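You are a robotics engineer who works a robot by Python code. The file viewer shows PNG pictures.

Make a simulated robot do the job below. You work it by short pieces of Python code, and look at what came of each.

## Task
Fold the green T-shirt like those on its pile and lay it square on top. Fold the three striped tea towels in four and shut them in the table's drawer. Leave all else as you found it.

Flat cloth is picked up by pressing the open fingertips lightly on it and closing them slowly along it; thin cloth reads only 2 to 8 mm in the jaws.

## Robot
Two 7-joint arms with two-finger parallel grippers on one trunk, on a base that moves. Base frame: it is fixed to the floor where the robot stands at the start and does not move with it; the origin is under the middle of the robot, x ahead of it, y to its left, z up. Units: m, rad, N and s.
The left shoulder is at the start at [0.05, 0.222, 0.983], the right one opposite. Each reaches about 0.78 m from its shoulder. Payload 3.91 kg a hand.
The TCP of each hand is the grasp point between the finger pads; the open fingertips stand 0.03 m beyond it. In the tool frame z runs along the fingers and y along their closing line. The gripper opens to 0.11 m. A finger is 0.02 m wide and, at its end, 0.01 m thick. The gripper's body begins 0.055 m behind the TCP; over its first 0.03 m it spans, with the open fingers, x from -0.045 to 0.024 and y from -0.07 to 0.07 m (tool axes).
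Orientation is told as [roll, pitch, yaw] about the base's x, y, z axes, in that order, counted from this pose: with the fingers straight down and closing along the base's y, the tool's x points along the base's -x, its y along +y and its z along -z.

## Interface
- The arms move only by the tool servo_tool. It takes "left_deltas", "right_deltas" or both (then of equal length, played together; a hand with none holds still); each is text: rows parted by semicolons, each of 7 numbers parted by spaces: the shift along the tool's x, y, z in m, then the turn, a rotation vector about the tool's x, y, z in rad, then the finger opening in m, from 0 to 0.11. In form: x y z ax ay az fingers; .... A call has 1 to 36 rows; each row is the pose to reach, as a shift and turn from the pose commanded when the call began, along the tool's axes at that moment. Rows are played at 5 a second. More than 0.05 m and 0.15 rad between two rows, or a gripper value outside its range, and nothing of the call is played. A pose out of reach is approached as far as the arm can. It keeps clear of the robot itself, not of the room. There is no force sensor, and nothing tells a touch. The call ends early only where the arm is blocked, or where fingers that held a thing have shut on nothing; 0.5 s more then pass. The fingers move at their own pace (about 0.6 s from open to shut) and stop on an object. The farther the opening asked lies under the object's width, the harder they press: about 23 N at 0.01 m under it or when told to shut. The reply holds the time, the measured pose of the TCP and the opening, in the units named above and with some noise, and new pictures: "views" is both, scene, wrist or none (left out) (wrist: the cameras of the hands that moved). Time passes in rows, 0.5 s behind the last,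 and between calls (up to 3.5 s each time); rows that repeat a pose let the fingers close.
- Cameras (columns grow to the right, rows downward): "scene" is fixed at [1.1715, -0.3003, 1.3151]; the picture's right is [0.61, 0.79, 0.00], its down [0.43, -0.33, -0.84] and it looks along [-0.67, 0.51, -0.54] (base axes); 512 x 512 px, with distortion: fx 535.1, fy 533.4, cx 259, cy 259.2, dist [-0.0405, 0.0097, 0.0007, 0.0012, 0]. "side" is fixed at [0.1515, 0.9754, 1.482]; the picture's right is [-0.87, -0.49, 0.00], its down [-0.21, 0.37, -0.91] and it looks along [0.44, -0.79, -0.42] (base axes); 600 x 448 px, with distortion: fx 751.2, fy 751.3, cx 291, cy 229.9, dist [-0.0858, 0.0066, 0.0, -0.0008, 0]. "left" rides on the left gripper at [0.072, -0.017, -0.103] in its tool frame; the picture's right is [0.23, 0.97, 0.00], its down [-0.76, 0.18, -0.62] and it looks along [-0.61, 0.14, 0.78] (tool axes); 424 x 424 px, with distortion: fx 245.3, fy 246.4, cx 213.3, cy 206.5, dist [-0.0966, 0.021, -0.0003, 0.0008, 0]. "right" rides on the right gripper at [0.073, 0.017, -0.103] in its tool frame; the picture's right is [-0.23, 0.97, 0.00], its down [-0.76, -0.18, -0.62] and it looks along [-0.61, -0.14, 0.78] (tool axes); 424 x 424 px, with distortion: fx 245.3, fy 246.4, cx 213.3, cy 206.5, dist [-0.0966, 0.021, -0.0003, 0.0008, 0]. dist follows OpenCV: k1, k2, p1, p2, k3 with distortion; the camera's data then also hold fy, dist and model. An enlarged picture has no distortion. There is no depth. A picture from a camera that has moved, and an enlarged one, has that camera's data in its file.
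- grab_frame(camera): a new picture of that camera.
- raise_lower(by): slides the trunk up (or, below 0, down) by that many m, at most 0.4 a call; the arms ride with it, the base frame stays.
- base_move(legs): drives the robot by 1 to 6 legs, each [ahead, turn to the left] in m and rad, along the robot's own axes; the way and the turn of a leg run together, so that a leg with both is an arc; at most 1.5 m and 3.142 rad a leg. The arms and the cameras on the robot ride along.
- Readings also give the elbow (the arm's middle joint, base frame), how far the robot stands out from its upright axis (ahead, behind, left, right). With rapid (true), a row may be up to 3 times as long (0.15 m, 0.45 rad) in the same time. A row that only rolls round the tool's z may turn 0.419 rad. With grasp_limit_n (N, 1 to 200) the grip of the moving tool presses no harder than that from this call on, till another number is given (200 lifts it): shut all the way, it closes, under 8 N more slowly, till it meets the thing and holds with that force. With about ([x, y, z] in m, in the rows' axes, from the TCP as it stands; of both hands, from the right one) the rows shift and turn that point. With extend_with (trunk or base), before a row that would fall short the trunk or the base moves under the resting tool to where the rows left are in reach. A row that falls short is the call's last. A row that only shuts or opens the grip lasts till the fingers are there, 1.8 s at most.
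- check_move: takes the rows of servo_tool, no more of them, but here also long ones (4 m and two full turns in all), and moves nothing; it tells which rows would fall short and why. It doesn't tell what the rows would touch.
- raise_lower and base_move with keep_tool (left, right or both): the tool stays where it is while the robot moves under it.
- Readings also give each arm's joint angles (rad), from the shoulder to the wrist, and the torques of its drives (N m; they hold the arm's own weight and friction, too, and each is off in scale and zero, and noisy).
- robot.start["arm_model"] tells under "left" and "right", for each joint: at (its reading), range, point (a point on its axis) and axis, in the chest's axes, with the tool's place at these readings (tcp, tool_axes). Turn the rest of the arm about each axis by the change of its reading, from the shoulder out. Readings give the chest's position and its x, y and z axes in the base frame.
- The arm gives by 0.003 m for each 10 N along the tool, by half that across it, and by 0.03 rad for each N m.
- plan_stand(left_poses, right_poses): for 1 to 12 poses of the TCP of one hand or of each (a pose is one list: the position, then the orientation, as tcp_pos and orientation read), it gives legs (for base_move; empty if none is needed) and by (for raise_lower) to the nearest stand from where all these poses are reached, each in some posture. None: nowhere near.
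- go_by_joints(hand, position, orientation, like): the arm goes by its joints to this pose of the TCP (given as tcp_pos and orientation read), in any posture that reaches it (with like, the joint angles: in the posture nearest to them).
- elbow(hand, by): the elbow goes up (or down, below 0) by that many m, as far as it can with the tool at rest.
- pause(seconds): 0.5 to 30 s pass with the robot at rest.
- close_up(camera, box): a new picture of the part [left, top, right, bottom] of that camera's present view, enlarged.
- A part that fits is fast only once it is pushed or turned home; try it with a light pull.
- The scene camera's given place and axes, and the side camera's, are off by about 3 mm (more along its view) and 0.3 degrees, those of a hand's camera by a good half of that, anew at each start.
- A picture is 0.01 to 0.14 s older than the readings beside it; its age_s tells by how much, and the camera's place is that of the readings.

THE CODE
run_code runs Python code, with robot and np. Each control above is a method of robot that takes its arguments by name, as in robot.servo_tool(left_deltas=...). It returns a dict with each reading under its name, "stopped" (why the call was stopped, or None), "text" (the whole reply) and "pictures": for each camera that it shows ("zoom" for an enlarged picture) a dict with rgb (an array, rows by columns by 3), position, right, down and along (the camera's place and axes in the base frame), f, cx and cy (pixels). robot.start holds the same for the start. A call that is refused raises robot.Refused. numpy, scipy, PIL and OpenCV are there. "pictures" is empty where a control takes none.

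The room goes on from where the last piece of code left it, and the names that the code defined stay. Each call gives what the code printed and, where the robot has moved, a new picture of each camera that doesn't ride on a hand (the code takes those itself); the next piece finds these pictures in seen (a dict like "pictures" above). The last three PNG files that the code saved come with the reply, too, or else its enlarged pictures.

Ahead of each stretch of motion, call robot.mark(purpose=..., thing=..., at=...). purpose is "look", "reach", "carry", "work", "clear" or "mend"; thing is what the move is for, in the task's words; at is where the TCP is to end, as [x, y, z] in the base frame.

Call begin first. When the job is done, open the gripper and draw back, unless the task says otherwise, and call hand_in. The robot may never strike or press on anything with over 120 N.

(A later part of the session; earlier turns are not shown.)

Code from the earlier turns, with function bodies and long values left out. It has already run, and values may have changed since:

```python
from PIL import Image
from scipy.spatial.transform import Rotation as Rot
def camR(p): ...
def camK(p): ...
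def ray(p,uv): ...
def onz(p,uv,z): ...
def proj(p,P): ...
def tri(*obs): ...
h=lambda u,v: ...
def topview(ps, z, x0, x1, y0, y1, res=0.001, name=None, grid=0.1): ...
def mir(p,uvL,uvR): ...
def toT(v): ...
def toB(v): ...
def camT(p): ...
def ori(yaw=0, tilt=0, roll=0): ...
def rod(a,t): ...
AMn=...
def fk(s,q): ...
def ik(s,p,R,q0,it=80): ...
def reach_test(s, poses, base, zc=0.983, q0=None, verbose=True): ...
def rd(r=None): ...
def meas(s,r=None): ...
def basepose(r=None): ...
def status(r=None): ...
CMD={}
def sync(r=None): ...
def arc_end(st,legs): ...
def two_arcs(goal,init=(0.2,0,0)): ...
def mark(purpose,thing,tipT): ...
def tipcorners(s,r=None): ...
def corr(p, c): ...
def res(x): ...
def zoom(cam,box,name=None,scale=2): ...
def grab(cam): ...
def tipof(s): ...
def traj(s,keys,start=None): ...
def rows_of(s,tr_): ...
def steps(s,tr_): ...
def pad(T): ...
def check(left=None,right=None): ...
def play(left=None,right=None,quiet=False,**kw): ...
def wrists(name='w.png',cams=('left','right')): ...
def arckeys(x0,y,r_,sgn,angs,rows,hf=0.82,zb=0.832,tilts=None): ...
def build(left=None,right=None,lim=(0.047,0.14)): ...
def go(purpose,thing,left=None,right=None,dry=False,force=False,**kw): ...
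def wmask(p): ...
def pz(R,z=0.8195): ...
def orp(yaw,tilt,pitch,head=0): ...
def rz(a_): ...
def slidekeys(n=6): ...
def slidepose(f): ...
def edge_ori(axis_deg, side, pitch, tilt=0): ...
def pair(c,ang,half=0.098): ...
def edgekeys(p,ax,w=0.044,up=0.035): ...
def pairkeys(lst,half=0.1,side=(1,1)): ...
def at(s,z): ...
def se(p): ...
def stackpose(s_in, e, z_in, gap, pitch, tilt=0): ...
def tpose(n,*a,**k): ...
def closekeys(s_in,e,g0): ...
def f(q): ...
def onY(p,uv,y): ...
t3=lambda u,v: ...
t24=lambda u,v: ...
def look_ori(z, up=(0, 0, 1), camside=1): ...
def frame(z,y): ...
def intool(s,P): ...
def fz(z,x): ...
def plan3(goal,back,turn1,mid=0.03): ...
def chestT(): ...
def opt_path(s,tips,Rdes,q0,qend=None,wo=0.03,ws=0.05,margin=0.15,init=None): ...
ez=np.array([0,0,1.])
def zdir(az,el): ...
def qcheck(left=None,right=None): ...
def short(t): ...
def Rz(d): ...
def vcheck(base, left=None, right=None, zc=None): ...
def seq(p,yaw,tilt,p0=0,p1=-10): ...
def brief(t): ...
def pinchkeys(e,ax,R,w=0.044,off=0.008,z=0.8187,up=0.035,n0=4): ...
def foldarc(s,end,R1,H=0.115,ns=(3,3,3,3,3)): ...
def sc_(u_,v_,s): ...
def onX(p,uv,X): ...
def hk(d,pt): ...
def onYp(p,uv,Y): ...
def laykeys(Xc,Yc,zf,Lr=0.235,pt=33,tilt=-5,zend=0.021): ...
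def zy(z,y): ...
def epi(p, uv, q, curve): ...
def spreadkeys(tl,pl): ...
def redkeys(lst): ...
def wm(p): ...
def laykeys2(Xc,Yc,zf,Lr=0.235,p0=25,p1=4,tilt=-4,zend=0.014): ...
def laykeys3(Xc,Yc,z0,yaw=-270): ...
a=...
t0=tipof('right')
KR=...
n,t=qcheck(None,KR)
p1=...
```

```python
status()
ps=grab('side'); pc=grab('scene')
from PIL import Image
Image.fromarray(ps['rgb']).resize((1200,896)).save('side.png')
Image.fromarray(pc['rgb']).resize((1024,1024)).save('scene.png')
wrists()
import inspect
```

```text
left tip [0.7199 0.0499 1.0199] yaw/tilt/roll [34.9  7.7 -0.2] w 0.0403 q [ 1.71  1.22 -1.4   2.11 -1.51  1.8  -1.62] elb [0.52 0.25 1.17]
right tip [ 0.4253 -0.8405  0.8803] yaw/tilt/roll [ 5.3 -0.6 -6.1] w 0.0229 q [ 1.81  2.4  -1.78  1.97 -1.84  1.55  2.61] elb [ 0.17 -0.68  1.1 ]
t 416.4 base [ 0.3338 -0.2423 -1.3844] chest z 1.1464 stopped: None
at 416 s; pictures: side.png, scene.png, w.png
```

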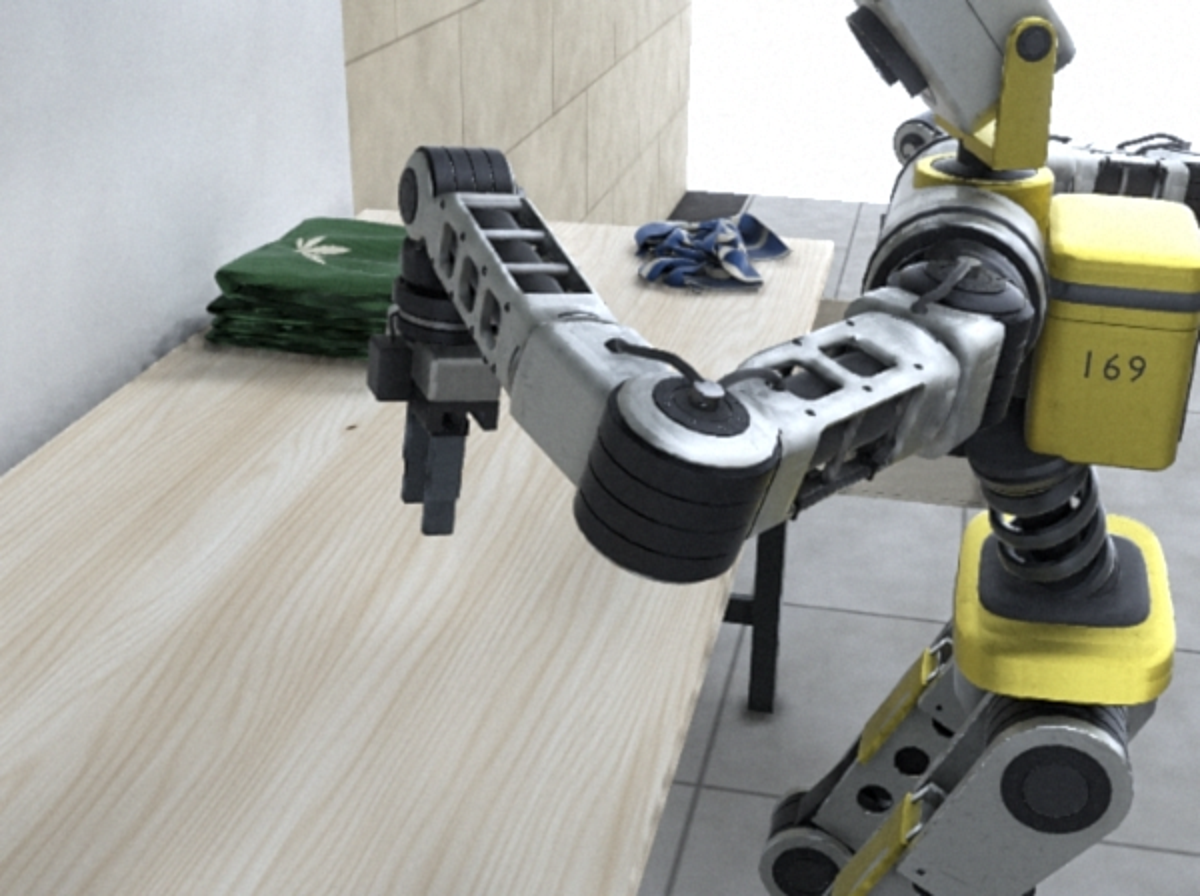

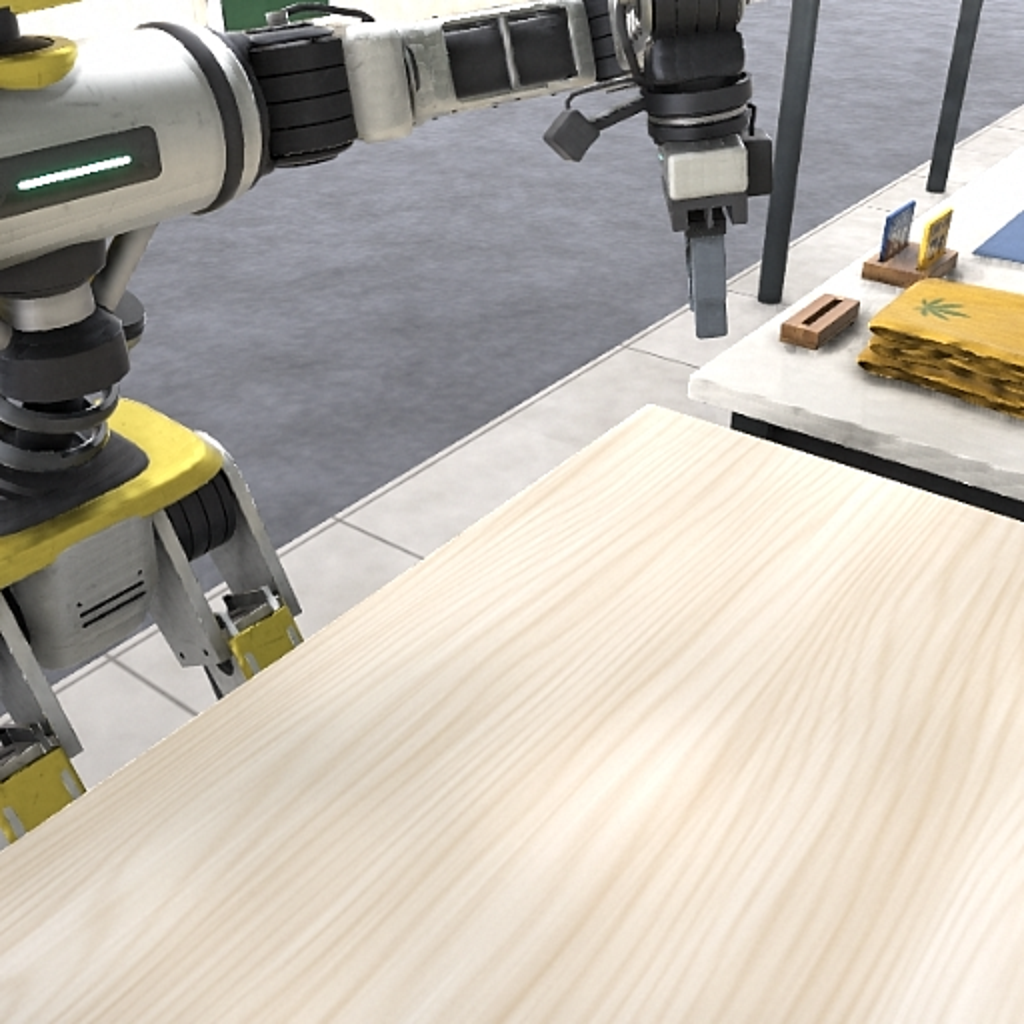

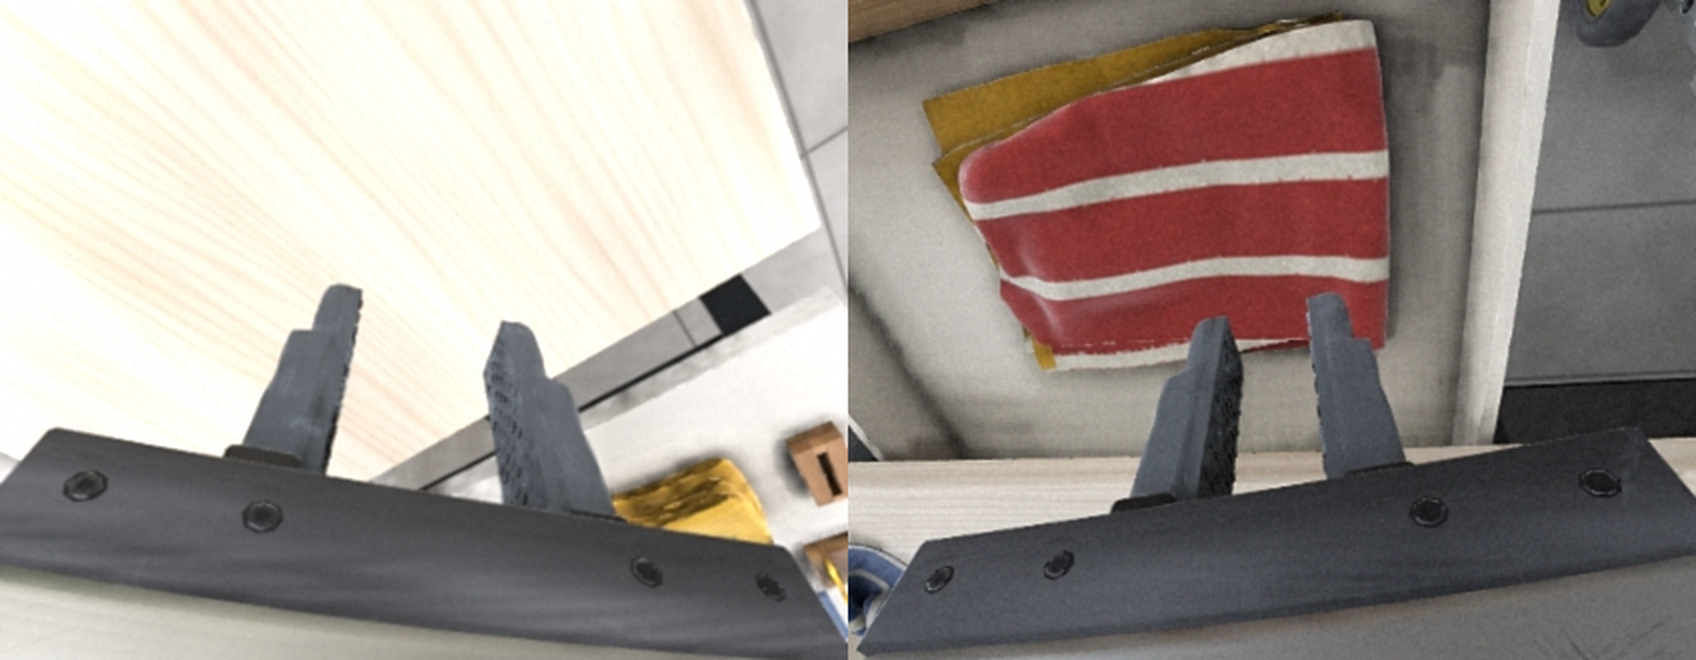

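```python
zr=zoom('right',[20,20,180,200],'zr.png',2)
zs=zoom('side',[305,90,405,160],'zs.png',2)
```

```text
at 416 s; pictures: zr.png, zs.png
```

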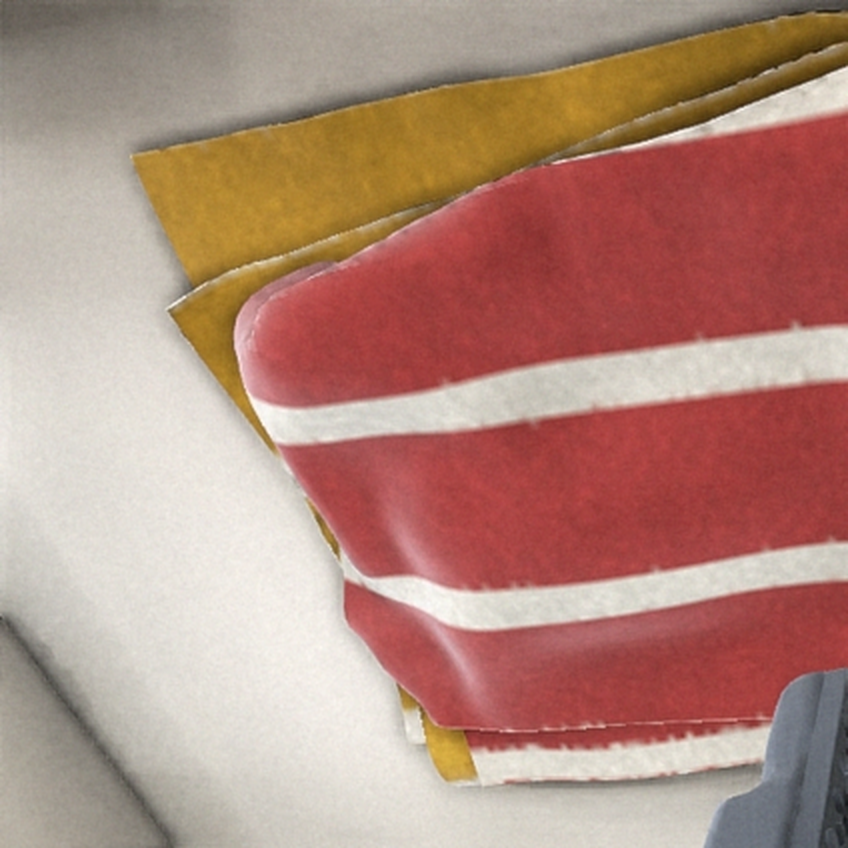

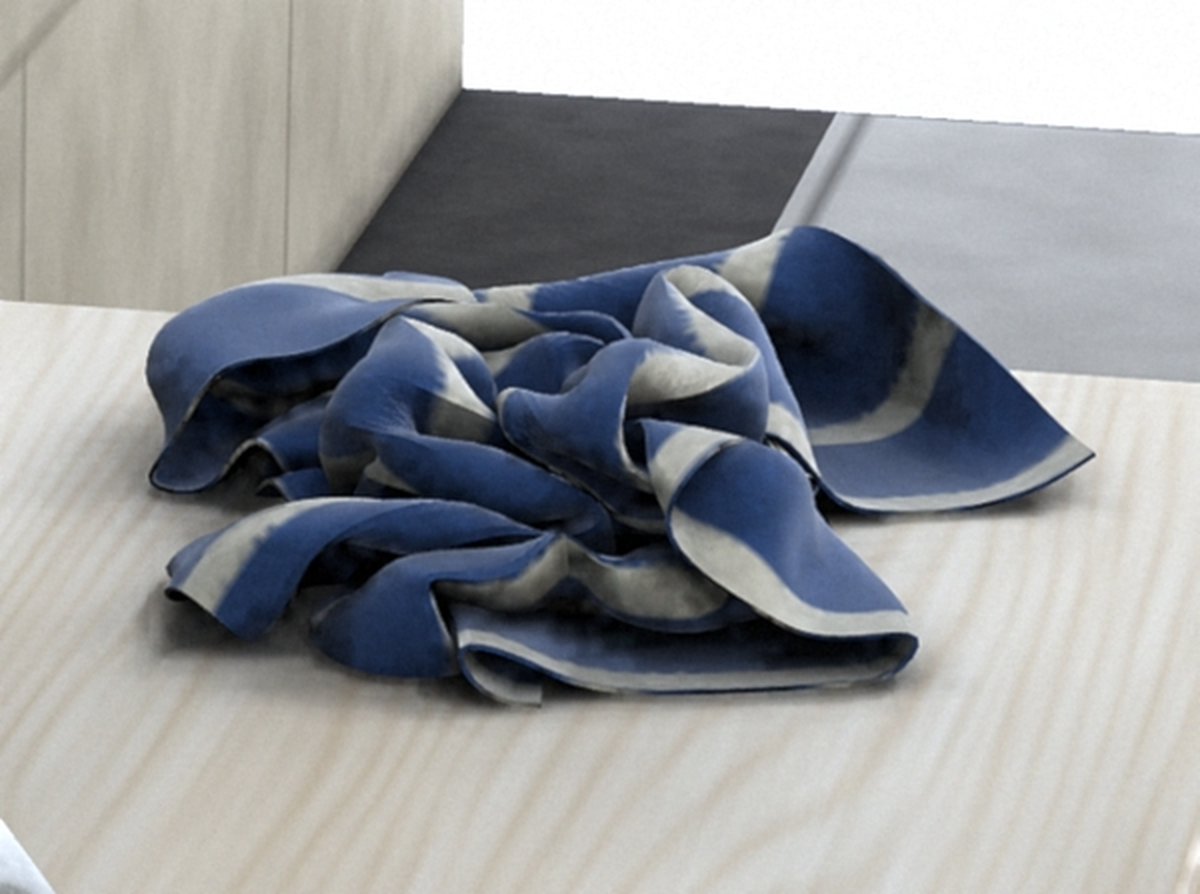

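```python
pr_=wm(grab('right'))
out=topview([pr_],0.72,0.28,0.6,-1.15,-0.72,res=0.0005,name='tv.png',grid=0.05)
print(pr_['position'])
# what earlier pictures exist
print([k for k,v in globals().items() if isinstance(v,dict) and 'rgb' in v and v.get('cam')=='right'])
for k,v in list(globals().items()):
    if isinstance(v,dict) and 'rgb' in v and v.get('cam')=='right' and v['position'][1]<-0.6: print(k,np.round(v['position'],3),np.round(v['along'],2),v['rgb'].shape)
```

```text
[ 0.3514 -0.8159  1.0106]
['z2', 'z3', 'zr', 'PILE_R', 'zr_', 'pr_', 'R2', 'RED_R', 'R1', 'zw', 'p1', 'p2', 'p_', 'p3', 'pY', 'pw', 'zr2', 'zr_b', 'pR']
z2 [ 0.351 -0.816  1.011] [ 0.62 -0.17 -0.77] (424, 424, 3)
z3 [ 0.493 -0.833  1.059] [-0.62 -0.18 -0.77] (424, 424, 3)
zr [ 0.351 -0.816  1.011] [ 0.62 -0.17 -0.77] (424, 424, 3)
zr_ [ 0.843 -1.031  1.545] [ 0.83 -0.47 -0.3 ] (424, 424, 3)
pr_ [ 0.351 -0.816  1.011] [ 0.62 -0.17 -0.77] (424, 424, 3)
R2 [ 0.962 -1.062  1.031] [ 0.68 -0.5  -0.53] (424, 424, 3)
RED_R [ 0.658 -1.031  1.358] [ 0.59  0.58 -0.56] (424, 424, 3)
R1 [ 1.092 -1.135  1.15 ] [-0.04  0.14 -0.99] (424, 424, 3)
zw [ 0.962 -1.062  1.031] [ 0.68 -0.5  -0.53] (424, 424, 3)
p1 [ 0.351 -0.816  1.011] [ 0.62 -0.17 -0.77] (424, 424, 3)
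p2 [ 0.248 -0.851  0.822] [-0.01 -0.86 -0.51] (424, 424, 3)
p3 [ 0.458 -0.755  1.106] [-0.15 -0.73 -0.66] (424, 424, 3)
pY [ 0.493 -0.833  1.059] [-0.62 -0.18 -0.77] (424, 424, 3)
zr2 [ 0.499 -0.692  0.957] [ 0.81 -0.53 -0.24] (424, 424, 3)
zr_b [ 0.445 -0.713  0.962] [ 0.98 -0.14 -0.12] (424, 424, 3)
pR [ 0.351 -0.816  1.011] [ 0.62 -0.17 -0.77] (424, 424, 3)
at 416 s; pictures: tv.png
```

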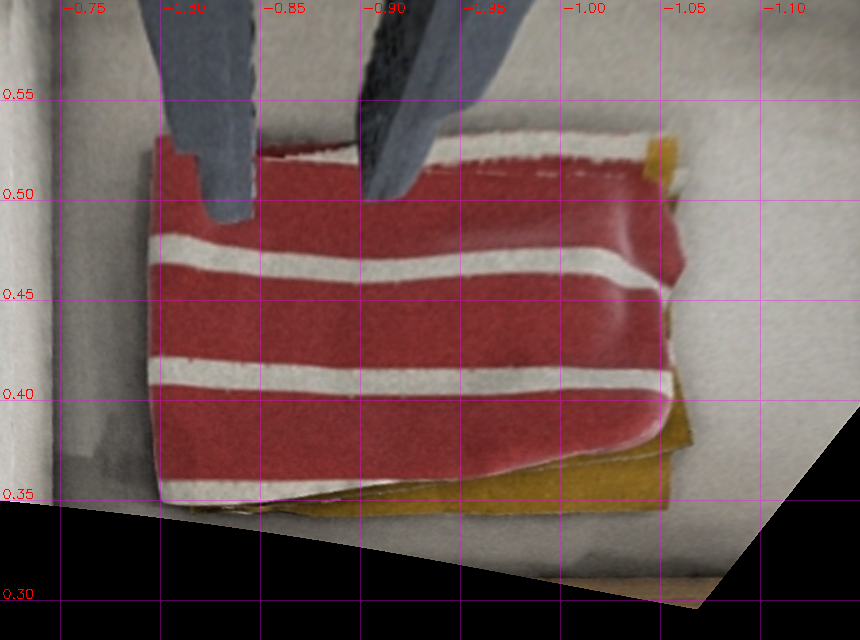

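```python
s2=1200/zs['rgb'].shape[1]
for nm,uv,z in [('near corner',(540,702),0.822),('loop top',(462,645),0.845),('loop bottom',(490,695),0.823),('right loop',(915,650),0.835),('far corner',(1095,455),0.84)]:
    print(nm,np.round(onz(zs,sc_(*uv,s2),z),3))
b=basepose()
for zc in [1.146,1.08,1.03]:
    for tl in [-30,-40,-50,-60]:
        print(zc,tl,brief(vcheck(b,right=[((0.50,-1.0,0.93+zc-1.146),ori(-265,-25)),((0.72,-1.0,0.93),ori(-237,tl)),((0.765,-1.055,0.826),ori(-237,tl))],zc=zc)))
```

```text
near corner [ 0.714 -1.036  0.822]
loop top [ 0.727 -1.004  0.845]
loop bottom [ 0.726 -1.035  0.823]
right loop [ 0.632 -1.054  0.835]
far corner [ 0.607 -1.197  0.84 ]
1.146 -30 right hand would fall short: row 3 (row 3: the arm is stretched; short by 0.032 m and 0.0 rad
1.146 -40 every row is in reach
1.146 -50 every row is in reach
1.146 -60 every row is in reach
1.08 -30 right hand would fall short: row 3 (row 3: the arm is stretched; short by 0.018 m and 0.0 rad
1.08 -40 every row is in reach
1.08 -50 every row is in reach
1.08 -60 every row is in reach
1.03 -30 right hand would fall short: row 3 (row 3: the arm is stretched; short by 0.015 m and 0.0 rad
1.03 -40 every row is in reach
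1.03 -50 every row is in reach
1.03 -60 every row is in reach
at 416 s; pictures: scene, side
```

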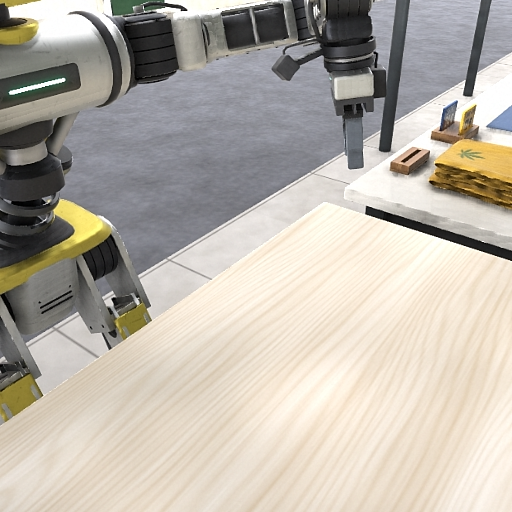

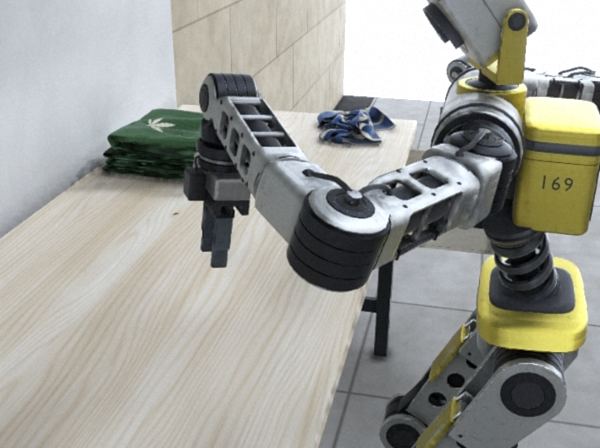

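```python
KR=[(6,np.array([0.46,-0.91,0.905]),ori(-310,-8),0.03),(6,np.array([0.52,-0.98,0.92]),ori(-268,-18),0.04)]
r=go('reach','blue striped tea towel',None,KR)
pA=wm(grab('right'))
Image.fromarray(pA['rgb']).resize((848,848),Image.LANCZOS).save('a.png')
print(pA['position'])
u=proj(pA,np.array([0.44,-1.02,0.73]));print(u)
zA=zoom('right',[max(0,u[0]-90),max(0,u[1]-90),max(0,u[0]-90)+180,max(0,u[1]-90)+180],'za.png',2)
```

```text
rows 14 {'right': array([0.017, 0.132])}
every row is in reach
left tip [0.72   0.0498 1.0199] yaw/tilt/roll [34.9  7.7 -0.2] w 0.0403 q [ 1.71  1.22 -1.39  2.11 -1.5   1.8  -1.62] elb [0.52 0.25 1.17]
right tip [ 0.5208 -0.9808  0.9203] yaw/tilt/roll [ 92.1 -18.2   0. ] w 0.039 q [ 1.66  1.94 -1.67  1.43 -1.87  1.38  1.02] elb [ 0.28 -0.75  1.14]
t 419.8 base [ 0.3338 -0.2423 -1.3844] chest z 1.1456 stopped: None
lag {'right': array([ 0.0007, -0.0007,  0.0003])}
[ 0.5043 -1.0084  1.0684]
[281.0611  95.8459]
at 420 s; pictures: scene, side, a.png, za.png
```

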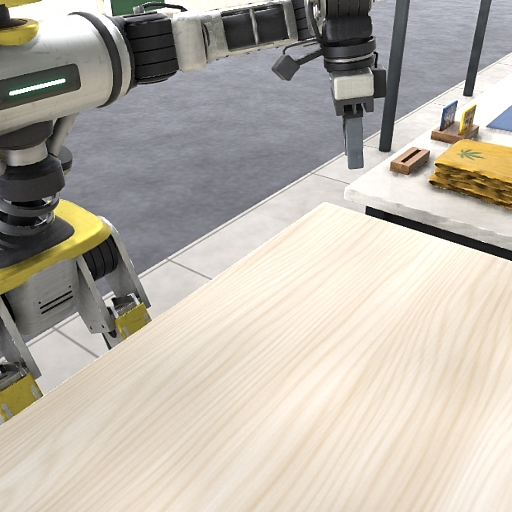

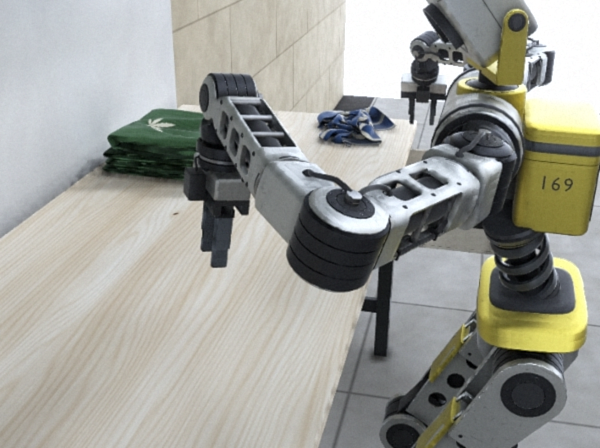

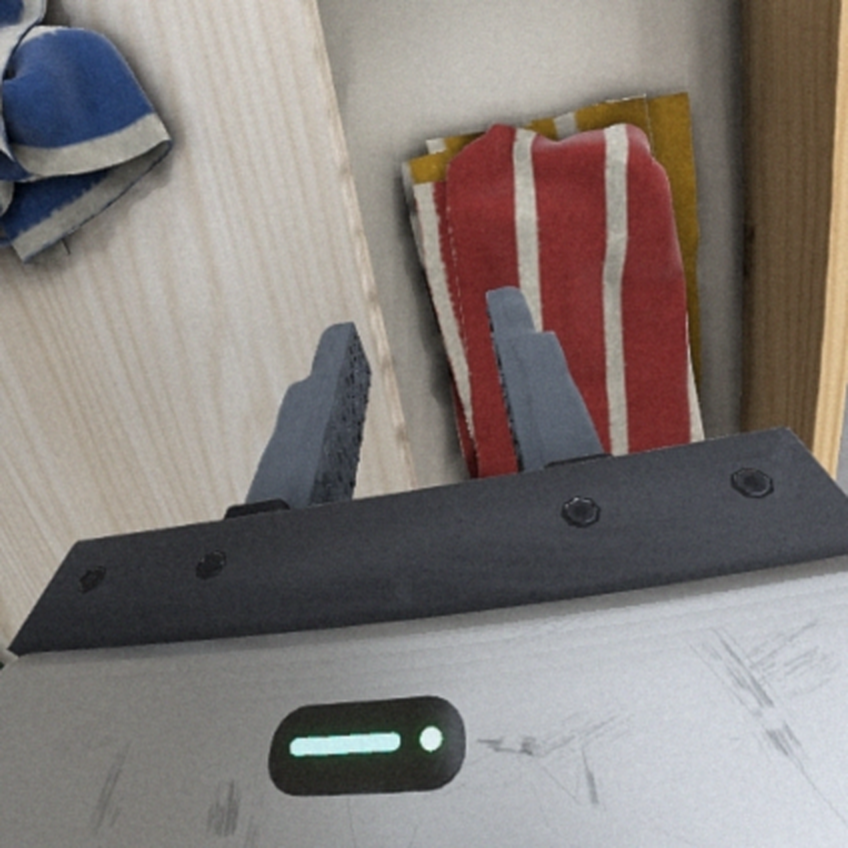

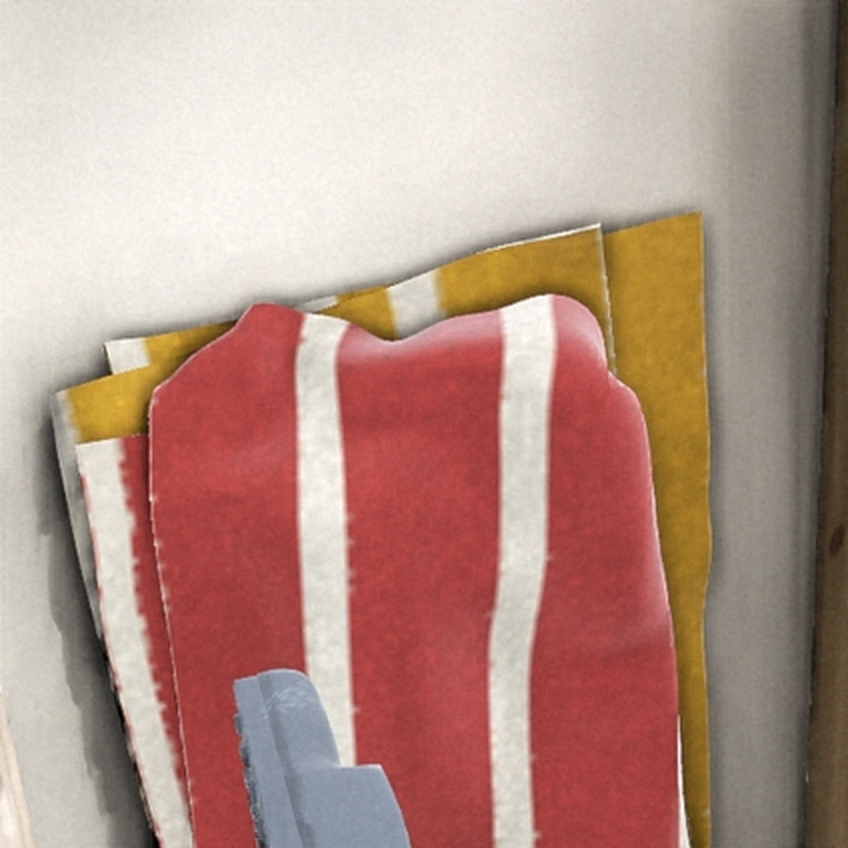

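```python
print('yellow corner',tri((zr,h(132,155)),(zA,h(700,212))))
print('yellow corner2',tri((zr,h(167,308)),(zA,h(600,224))))
print('red white corner',tri((zr,h(478,783)),(zA,h(75,445))))
print('red top corner',tri((zr,h(437,725)),(zA,h(155,390))))
print('red peak',tri((zr,h(345,615)),(zA,h(255,305))))
# stripes
c1=[(555,296),(555,350),(550,450),(547,600),(535,680),(530,840)]
for uv in [(252,400),(300,408),(400,398),(500,372),(600,352),(700,338),(840,326)]: print('s1',uv,epi(zr,uv,zA,c1))
c2=[(350,322),(338,360),(340,420),(350,520),(352,650),(355,760)]
for uv in [(362,577),(430,578),(470,592),(560,585),(700,560),(840,542)]: print('s2',uv,epi(zr,uv,zA,c2))
a=topview([pA],0.73,0.30,0.58,-1.12,-0.76,res=0.0005,grid=0.05);b_=topview([pr_],0.73,0.30,0.58,-1.12,-0.76,res=0.0005,grid=0.05)
Image.fromarray(np.hstack([a,b_])).save('tv.png')
```

```text
yellow corner (array([ 0.3452, -1.0701,  0.6988]), [0.0003, 0.0003])
yellow corner2 (array([ 0.3788, -1.0698,  0.7151]), [0.0003, 0.0003])
red white corner (array([ 0.5329, -1.042 ,  0.7231]), [0.0009, 0.0009])
red top corner (array([ 0.5089, -1.0509,  0.7194]), [0.0016, 0.0016])
red peak (array([ 0.4736, -1.0708,  0.708 ]), [0.0015, 0.0015])
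s1 (252, 400) (array([ 0.3996, -1.0398,  0.7386]), [0.0, 0.0])
s1 (300, 408) (array([ 0.4022, -1.0242,  0.7427]), [0.0, 0.0])
s1 (400, 398) (array([ 0.4033, -0.9969,  0.7404]), [0.0001, 0.0001])
s1 (500, 372) (array([ 0.402 , -0.9727,  0.731 ]), [0.0001, 0.0001])
s1 (600, 352) (array([ 0.4026, -0.9494,  0.7192]), [0.0, 0.0])
s1 (700, 338) (array([ 0.4032, -0.9228,  0.7146]), [0.0, 0.0])
s1 (840, 326) (array([ 0.4045, -0.8889,  0.7041]), [0.0028, 0.0028])
s2 (362, 577) (array([ 0.4548, -1.0466,  0.7232]), [0.0, 0.0])
s2 (430, 578) (array([ 0.4561, -1.0221,  0.7264]), [0.0, 0.0])
s2 (470, 592) (array([ 0.4576, -1.0044,  0.7364]), [0.0001, 0.0001])
s2 (560, 585) (array([ 0.4594, -0.9777,  0.7331]), [0.0, 0.0])
s2 (700, 560) (array([ 0.4606, -0.9385,  0.7203]), [0.0002, 0.0002])
s2 (840, 542) (array([ 0.4649, -0.9145,  0.681 ]), [0.0127, 0.0127])
at 420 s; pictures: tv.png
```

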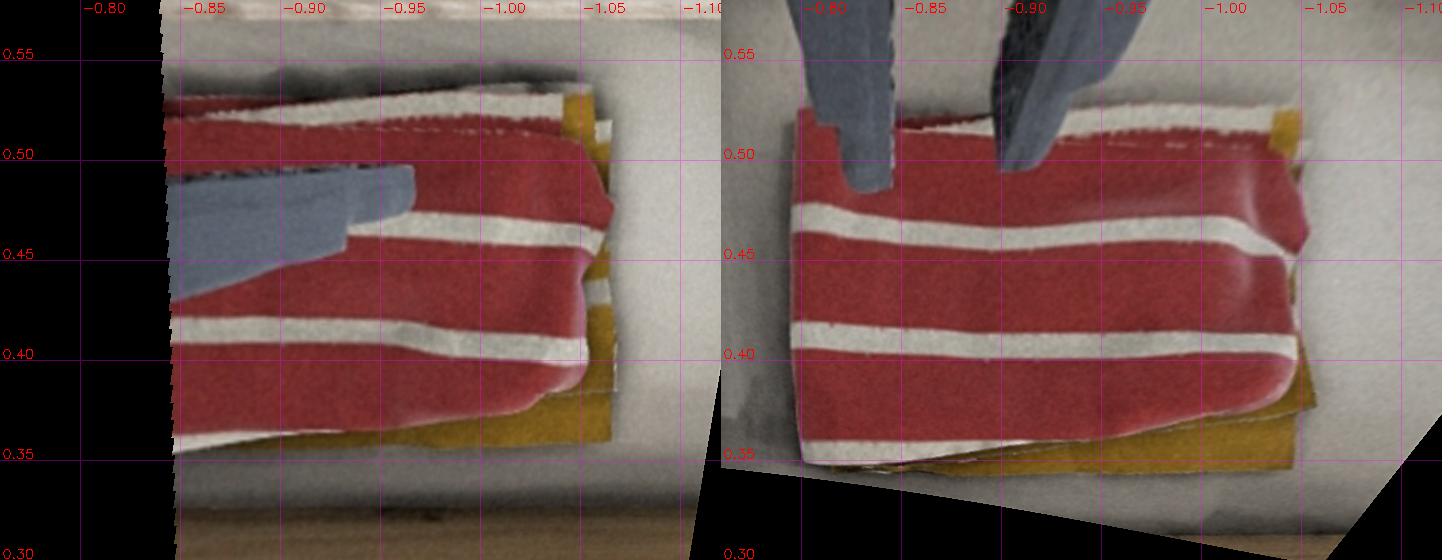

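```python
KR=[(7,np.array([0.67,-0.975,0.895]),ori(-237,-33),0.044)]
r=go('reach','blue striped tea towel',None,KR)
pB=wm(grab('right'))
Image.fromarray(pB['rgb']).resize((848,848),Image.LANCZOS).save('a.png')
u=proj(pB,np.array([0.72,-1.04,0.83]));print(u,pB['position'])
x0=int(np.clip(u[0]-80,0,264));y0=int(np.clip(u[1]-80,0,264))
zB=zoom('right',[x0,y0,x0+160,y0+160],'zb.png',2)
topview([pB],0.825,0.58,0.92,-1.30,-0.94,res=0.0004,name='tv.png',grid=0.05);
```

```text
rows 7 {'right': array([0.031, 0.107])}
every row is in reach
left tip [0.72   0.0498 1.0199] yaw/tilt/roll [34.9  7.7 -0.2] w 0.0403 q [ 1.71  1.22 -1.39  2.11 -1.51  1.8  -1.62] elb [0.52 0.25 1.17]
right tip [ 0.6707 -0.9754  0.8953] yaw/tilt/roll [123.1 -33.   -0.1] w 0.045 q [ 1.61  1.72 -1.82  1.4  -1.96  0.93  0.84] elb [ 0.35 -0.76  1.14]
t 421.7 base [ 0.3338 -0.2423 -1.3844] chest z 1.146 stopped: None
lag {'right': array([ 0.0006, -0.0004,  0.0003])}
[198.5985  80.1081] [ 0.6498 -0.975   1.0457]
at 422 s; pictures: scene, side, a.png, zb.png, tv.png
```

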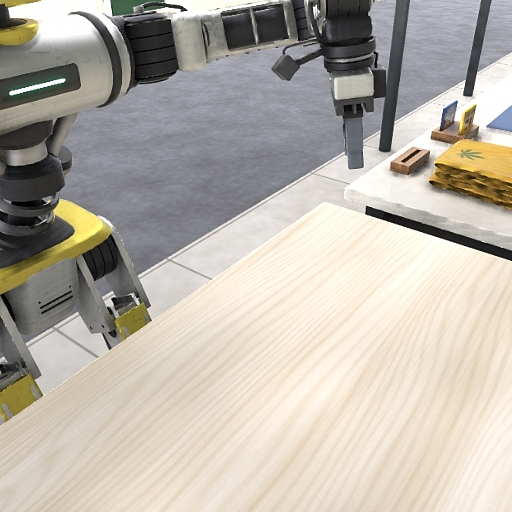

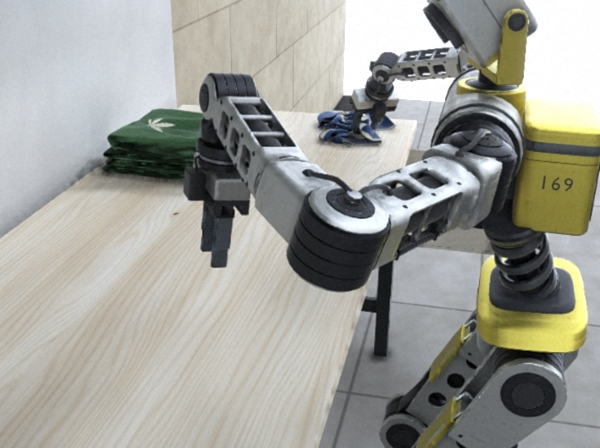

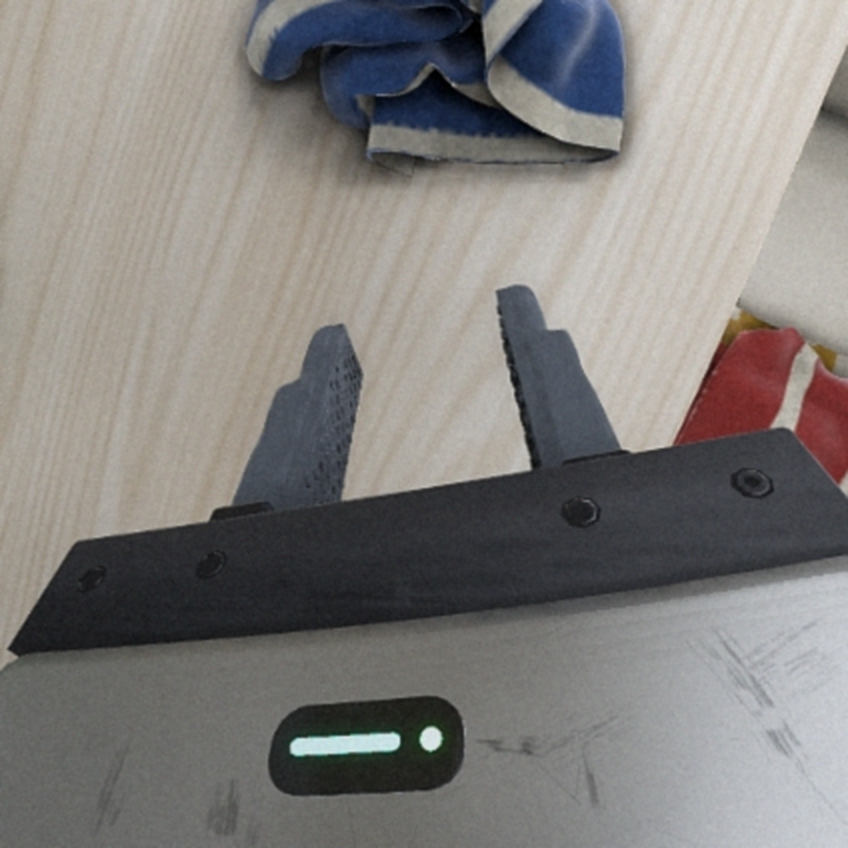

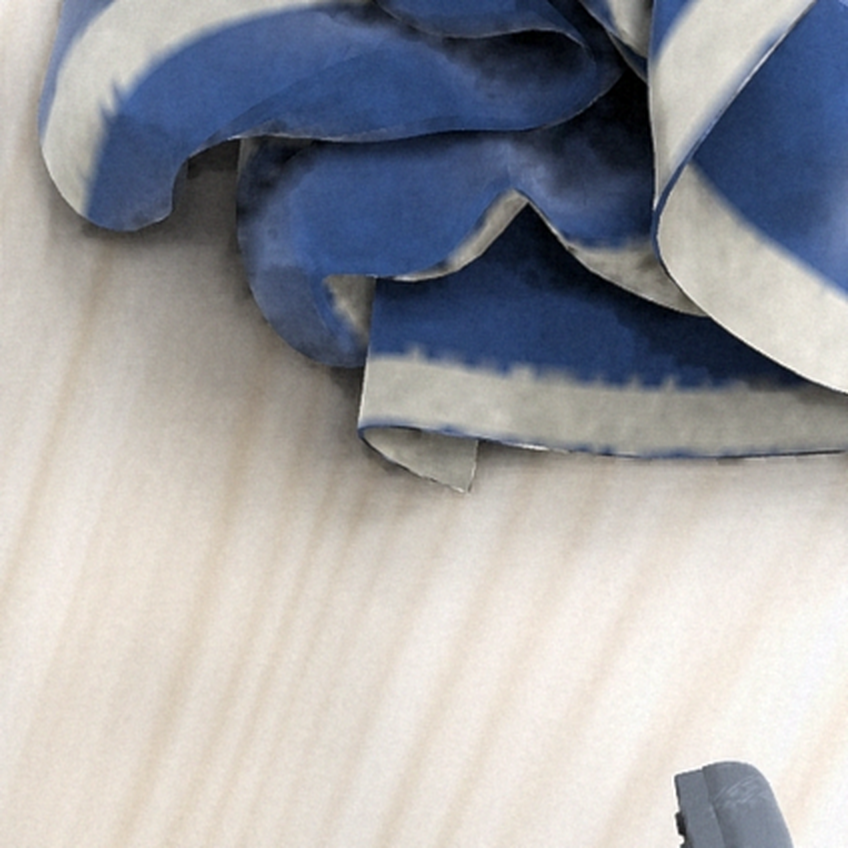

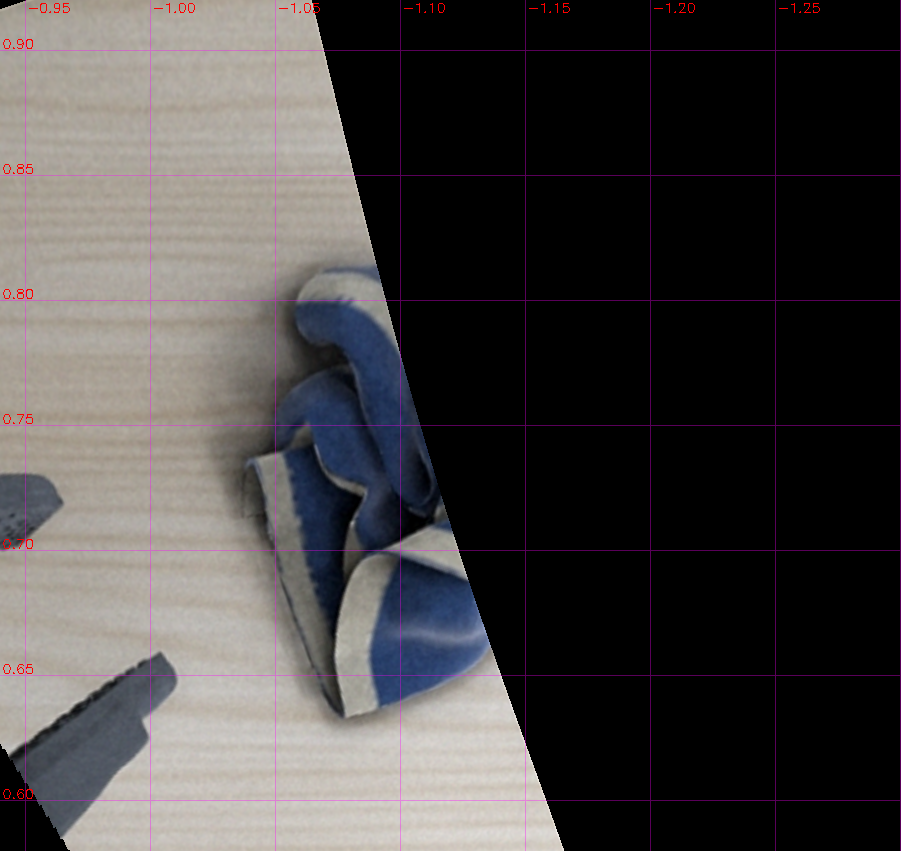

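```python
for nm,a_,b_ in [('corner',(541,705),(472,492)),('loop apex',(462,655),(360,432)),('loop top',(478,644),(385,425)),('right loop',(917,650),None),('upper fold',(432,583),(323,277)),('peak',(557,533),(527,205))]:
    if b_: print(nm,tri((zs,sc_(*a_,s2)),(zB,h(*b_))))
cs=[(462,655),(465,647),(480,644),(510,652),(550,672),(600,688),(700,690),(800,686),(880,682)]
def epi2(p,uv,q,curve,s):
    c=np.array(curve,float);t=np.linspace(0,len(c)-1,300);C_=np.c_[np.interp(t,np.arange(len(c)),c[:,0]),np.interp(t,np.arange(len(c)),c[:,1])]
    best=min((tri((p,h(*uv)),(q,sc_(*x,s))) for x in C_),key=lambda r:sum(r[1]));return np.round(best[0],4),best[1]
for uv in [(365,429),(390,424),(430,430),(480,440),(540,449),(620,456),(760,456)]: print(uv,epi2(zB,uv,zs,cs,s2))
cs2=[(462,655),(465,672),(480,690),(505,701),(541,705)]
for uv in [(365,440),(385,458),(430,478)]: print(uv,epi2(zB,uv,zs,cs2,s2))
print(onz(zB,h(472,492),0.822),onz(zB,h(478,442),0.822))
print(tri((zB,h(375,280)),(zs,sc_(455,605,s2))))
u=proj(zB,np.array([0.73,-1.036,0.828]))
ub=proj(pB,np.array([0.728,-1.04,0.828]));zB2=zoom('right',[ub[0]-36,ub[1]-36,ub[0]+36,ub[1]+36],'zb.png',2)
Image.fromarray(zs['rgb']).resize((1200,int(zs['rgb'].shape[0]*s2)),Image.LANCZOS).crop((280,500,700,760)).resize((1260,780),Image.LANCZOS).save('zs2.png')
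```

```text
corner (array([ 0.7141, -1.0384,  0.8202]), [0.0006, 0.0006])
loop apex (array([ 0.7332, -1.0382,  0.831 ]), [0.0001, 0.0001])
loop top (array([ 0.7293, -1.0401,  0.833 ]), [0.0007, 0.0007])
upper fold (array([ 0.7437, -1.0557,  0.8419]), [0.0, 0.0])
peak (array([ 0.7153, -1.0726,  0.85  ]), [0.0025, 0.0025])
(365, 429) (array([ 0.7316, -1.0383,  0.8332]), [0.0, 0.0])
(390, 424) (array([ 0.7278, -1.0406,  0.8328]), [0.0, 0.0])
(430, 430) (array([ 0.7215, -1.0427,  0.8304]), [0.0, 0.0])
(480, 440) (array([ 0.7138, -1.0455,  0.826 ]), [0.0, 0.0])
(540, 449) (array([ 0.704 , -1.0489,  0.8223]), [0.0, 0.0])
(620, 456) (array([ 0.6902, -1.0528,  0.8214]), [0.0001, 0.0001])
(760, 456) (array([ 0.6667, -1.0611,  0.821 ]), [0.0001, 0.0001])
(365, 440) (array([ 0.7327, -1.0379,  0.8287]), [0.0, 0.0])
(385, 458) (array([ 0.7297, -1.0375,  0.8243]), [0.0, 0.0])
(430, 478) (array([ 0.7217, -1.038 ,  0.8208]), [0.0, 0.0])
[ 0.713  -1.0379  0.822 ] [ 0.7152 -1.0464  0.822 ]
(array([ 0.7386, -1.0608,  0.8351]), [0.0006, 0.0006])
at 422 s; pictures: zb.png, zs2.png
```

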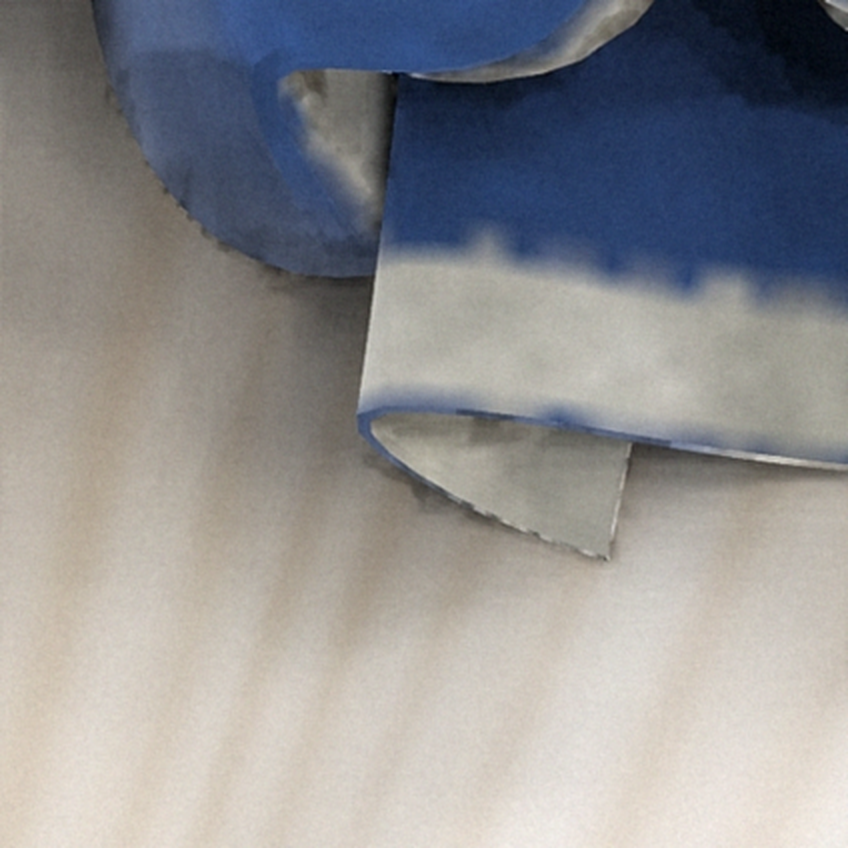

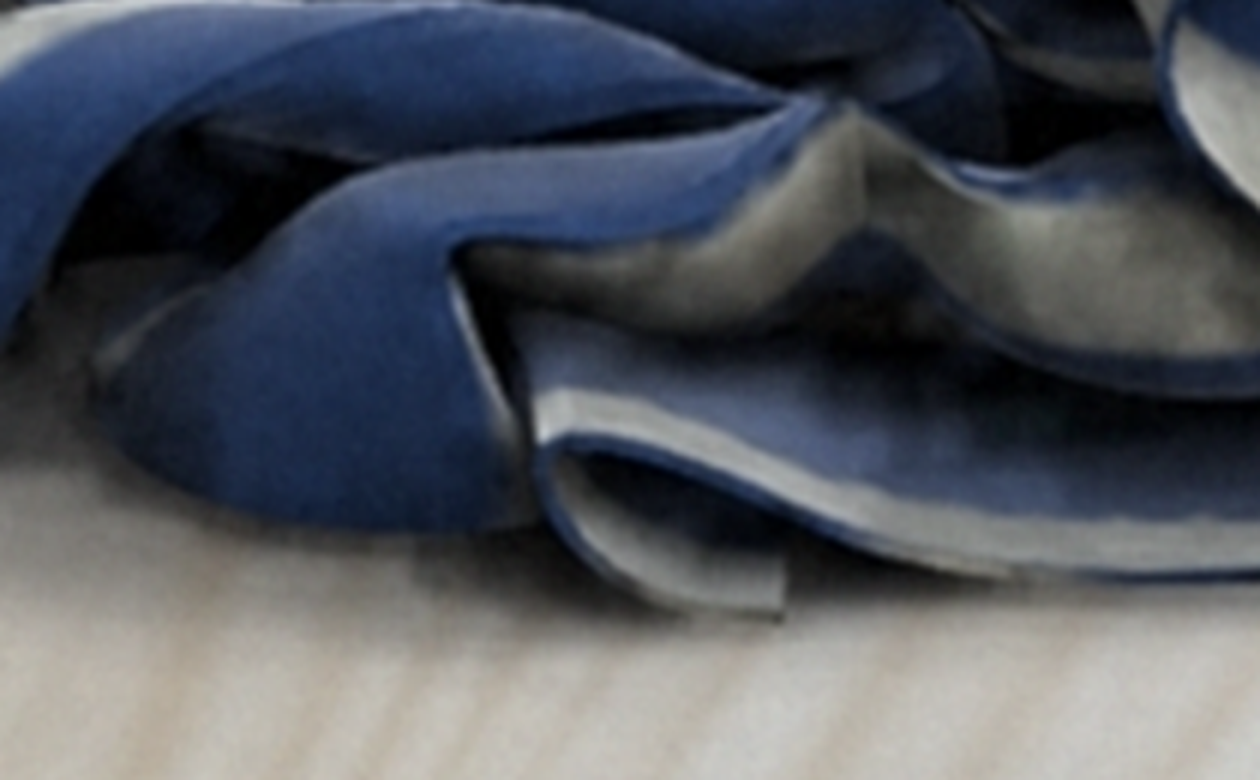

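```python
print('flank',tri((zB2,h(372,277)),(zs,sc_(456.7,673,s2))),tri((zB2,h(280,272)),(zs,sc_(425,677,s2))))
E=np.array([0.7335,-1.038,0]);AZ=-70
hd=zdir(AZ,0);a_=zdir(AZ+90,0)
for tl in [20,24,28,32]:
    R=ori(AZ,tl);w=0.026
    p=E+0.006*hd-a_*(w/2-0.004)+ez*pz(R,0.8192)
    K=[(6,np.array([0.69,-0.995,0.89]),ori(-180,-14,-22),0.038),(6,np.array([0.71,-1.02,0.875]),ori(-125,14,-20),0.032),(6,p+ez*0.022,R,w),(3,p,None,None)]
    print(tl,np.round(p,4),brief(short(qcheck(None,K)[1])))
print(AMn['right']['rng'])
```

```text
flank (array([ 0.738 , -1.0512,  0.8227]), [0.0015, 0.0015]) (array([ 0.7454, -1.0493,  0.822 ]), [0.0019, 0.0019])
20 [ 0.7271 -1.0467  0.8226] right hand would fall short: row 8..32 (row 8: the arm is stretched; short by 0.004 m and 0.07 rad
24 [ 0.7271 -1.0467  0.8233] right hand would fall short: row 8..32 (row 8: the arm is stretched; short by 0.004 m and 0.07 rad
28 [ 0.7271 -1.0467  0.8239] right hand would fall short: row 8..32 (row 8: the arm is stretched; short by 0.004 m and 0.07 rad; the last pose is in reach with the trunk moved by -0.05 m)
32 [ 0.7271 -1.0467  0.8245] right hand would fall short: row 8..32 (row 8: the arm is stretched; short by 0.004 m and 0.07 rad
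[[-1.1519  2.9671]
 [-0.4014  2.5656]
 [-2.5656  2.5656]
 [ 0.0349  2.5133]
 [-2.8623  2.8623]
 [-2.0071  2.0071]
 [-3.002   3.002 ]]
at 422 s; pictures: scene, side
```

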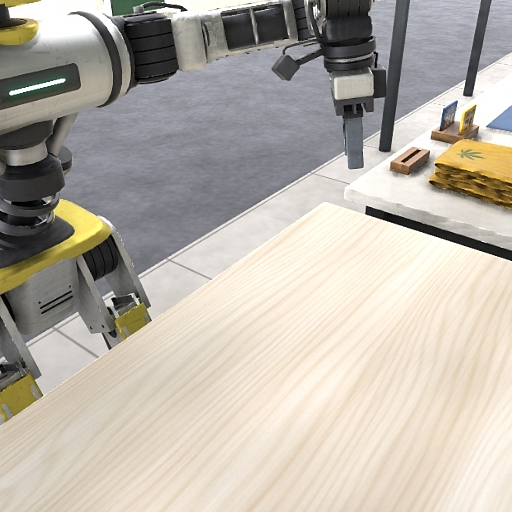

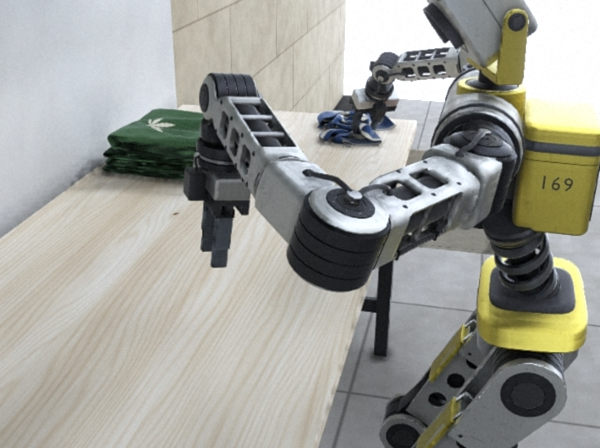

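```python
def rollz(R,deg): return R@Rot.from_euler('z',deg,degrees=True).as_matrix()
for tl in [22,25,28,31,34]:
    R=ori(AZ,tl);w=0.026
    p=E+0.006*hd-a_*(w/2-0.004)+ez*pz(R,0.8192)
    K=[(4,np.array([0.685,-0.99,0.89]),rollz(ori(-60,33),115),0.038),(4,np.array([0.70,-1.01,0.878]),rollz(ori(-65,33),55),0.032),(4,p+ez*0.024-hd*0.01,R,w),(3,p,None,None)]
    T=traj('right',K)
    r_=robot.check_move(right_deltas=rows_of('right',T))
    print(tl,np.round(p,4),brief(short(r_['text'])))
print([np.round(Rot.from_matrix(K[i][2]@(K[i-1][2] if i else CMD['right'][1]).T).as_rotvec(),2) for i in range(3)])
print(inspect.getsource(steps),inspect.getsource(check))
```

```text
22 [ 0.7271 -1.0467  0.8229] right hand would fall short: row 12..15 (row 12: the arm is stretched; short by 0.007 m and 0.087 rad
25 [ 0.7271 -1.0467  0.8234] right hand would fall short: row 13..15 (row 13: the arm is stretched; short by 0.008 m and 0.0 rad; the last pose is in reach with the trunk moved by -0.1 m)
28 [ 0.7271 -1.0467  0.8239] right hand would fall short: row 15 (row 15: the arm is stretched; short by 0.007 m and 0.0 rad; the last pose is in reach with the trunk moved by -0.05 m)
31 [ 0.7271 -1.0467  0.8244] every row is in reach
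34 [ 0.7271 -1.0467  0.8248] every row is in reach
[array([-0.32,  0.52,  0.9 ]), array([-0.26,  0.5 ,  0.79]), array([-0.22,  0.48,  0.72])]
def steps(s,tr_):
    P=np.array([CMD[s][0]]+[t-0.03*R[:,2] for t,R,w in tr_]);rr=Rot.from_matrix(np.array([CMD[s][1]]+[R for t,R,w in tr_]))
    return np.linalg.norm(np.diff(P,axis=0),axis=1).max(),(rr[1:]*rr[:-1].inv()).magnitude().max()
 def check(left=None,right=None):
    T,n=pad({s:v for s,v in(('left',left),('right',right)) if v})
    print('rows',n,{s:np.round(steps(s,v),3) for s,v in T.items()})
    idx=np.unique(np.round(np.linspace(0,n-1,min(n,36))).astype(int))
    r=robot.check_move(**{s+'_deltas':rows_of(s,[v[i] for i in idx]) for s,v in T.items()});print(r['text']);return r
at 422 s; pictures: scene, side
```

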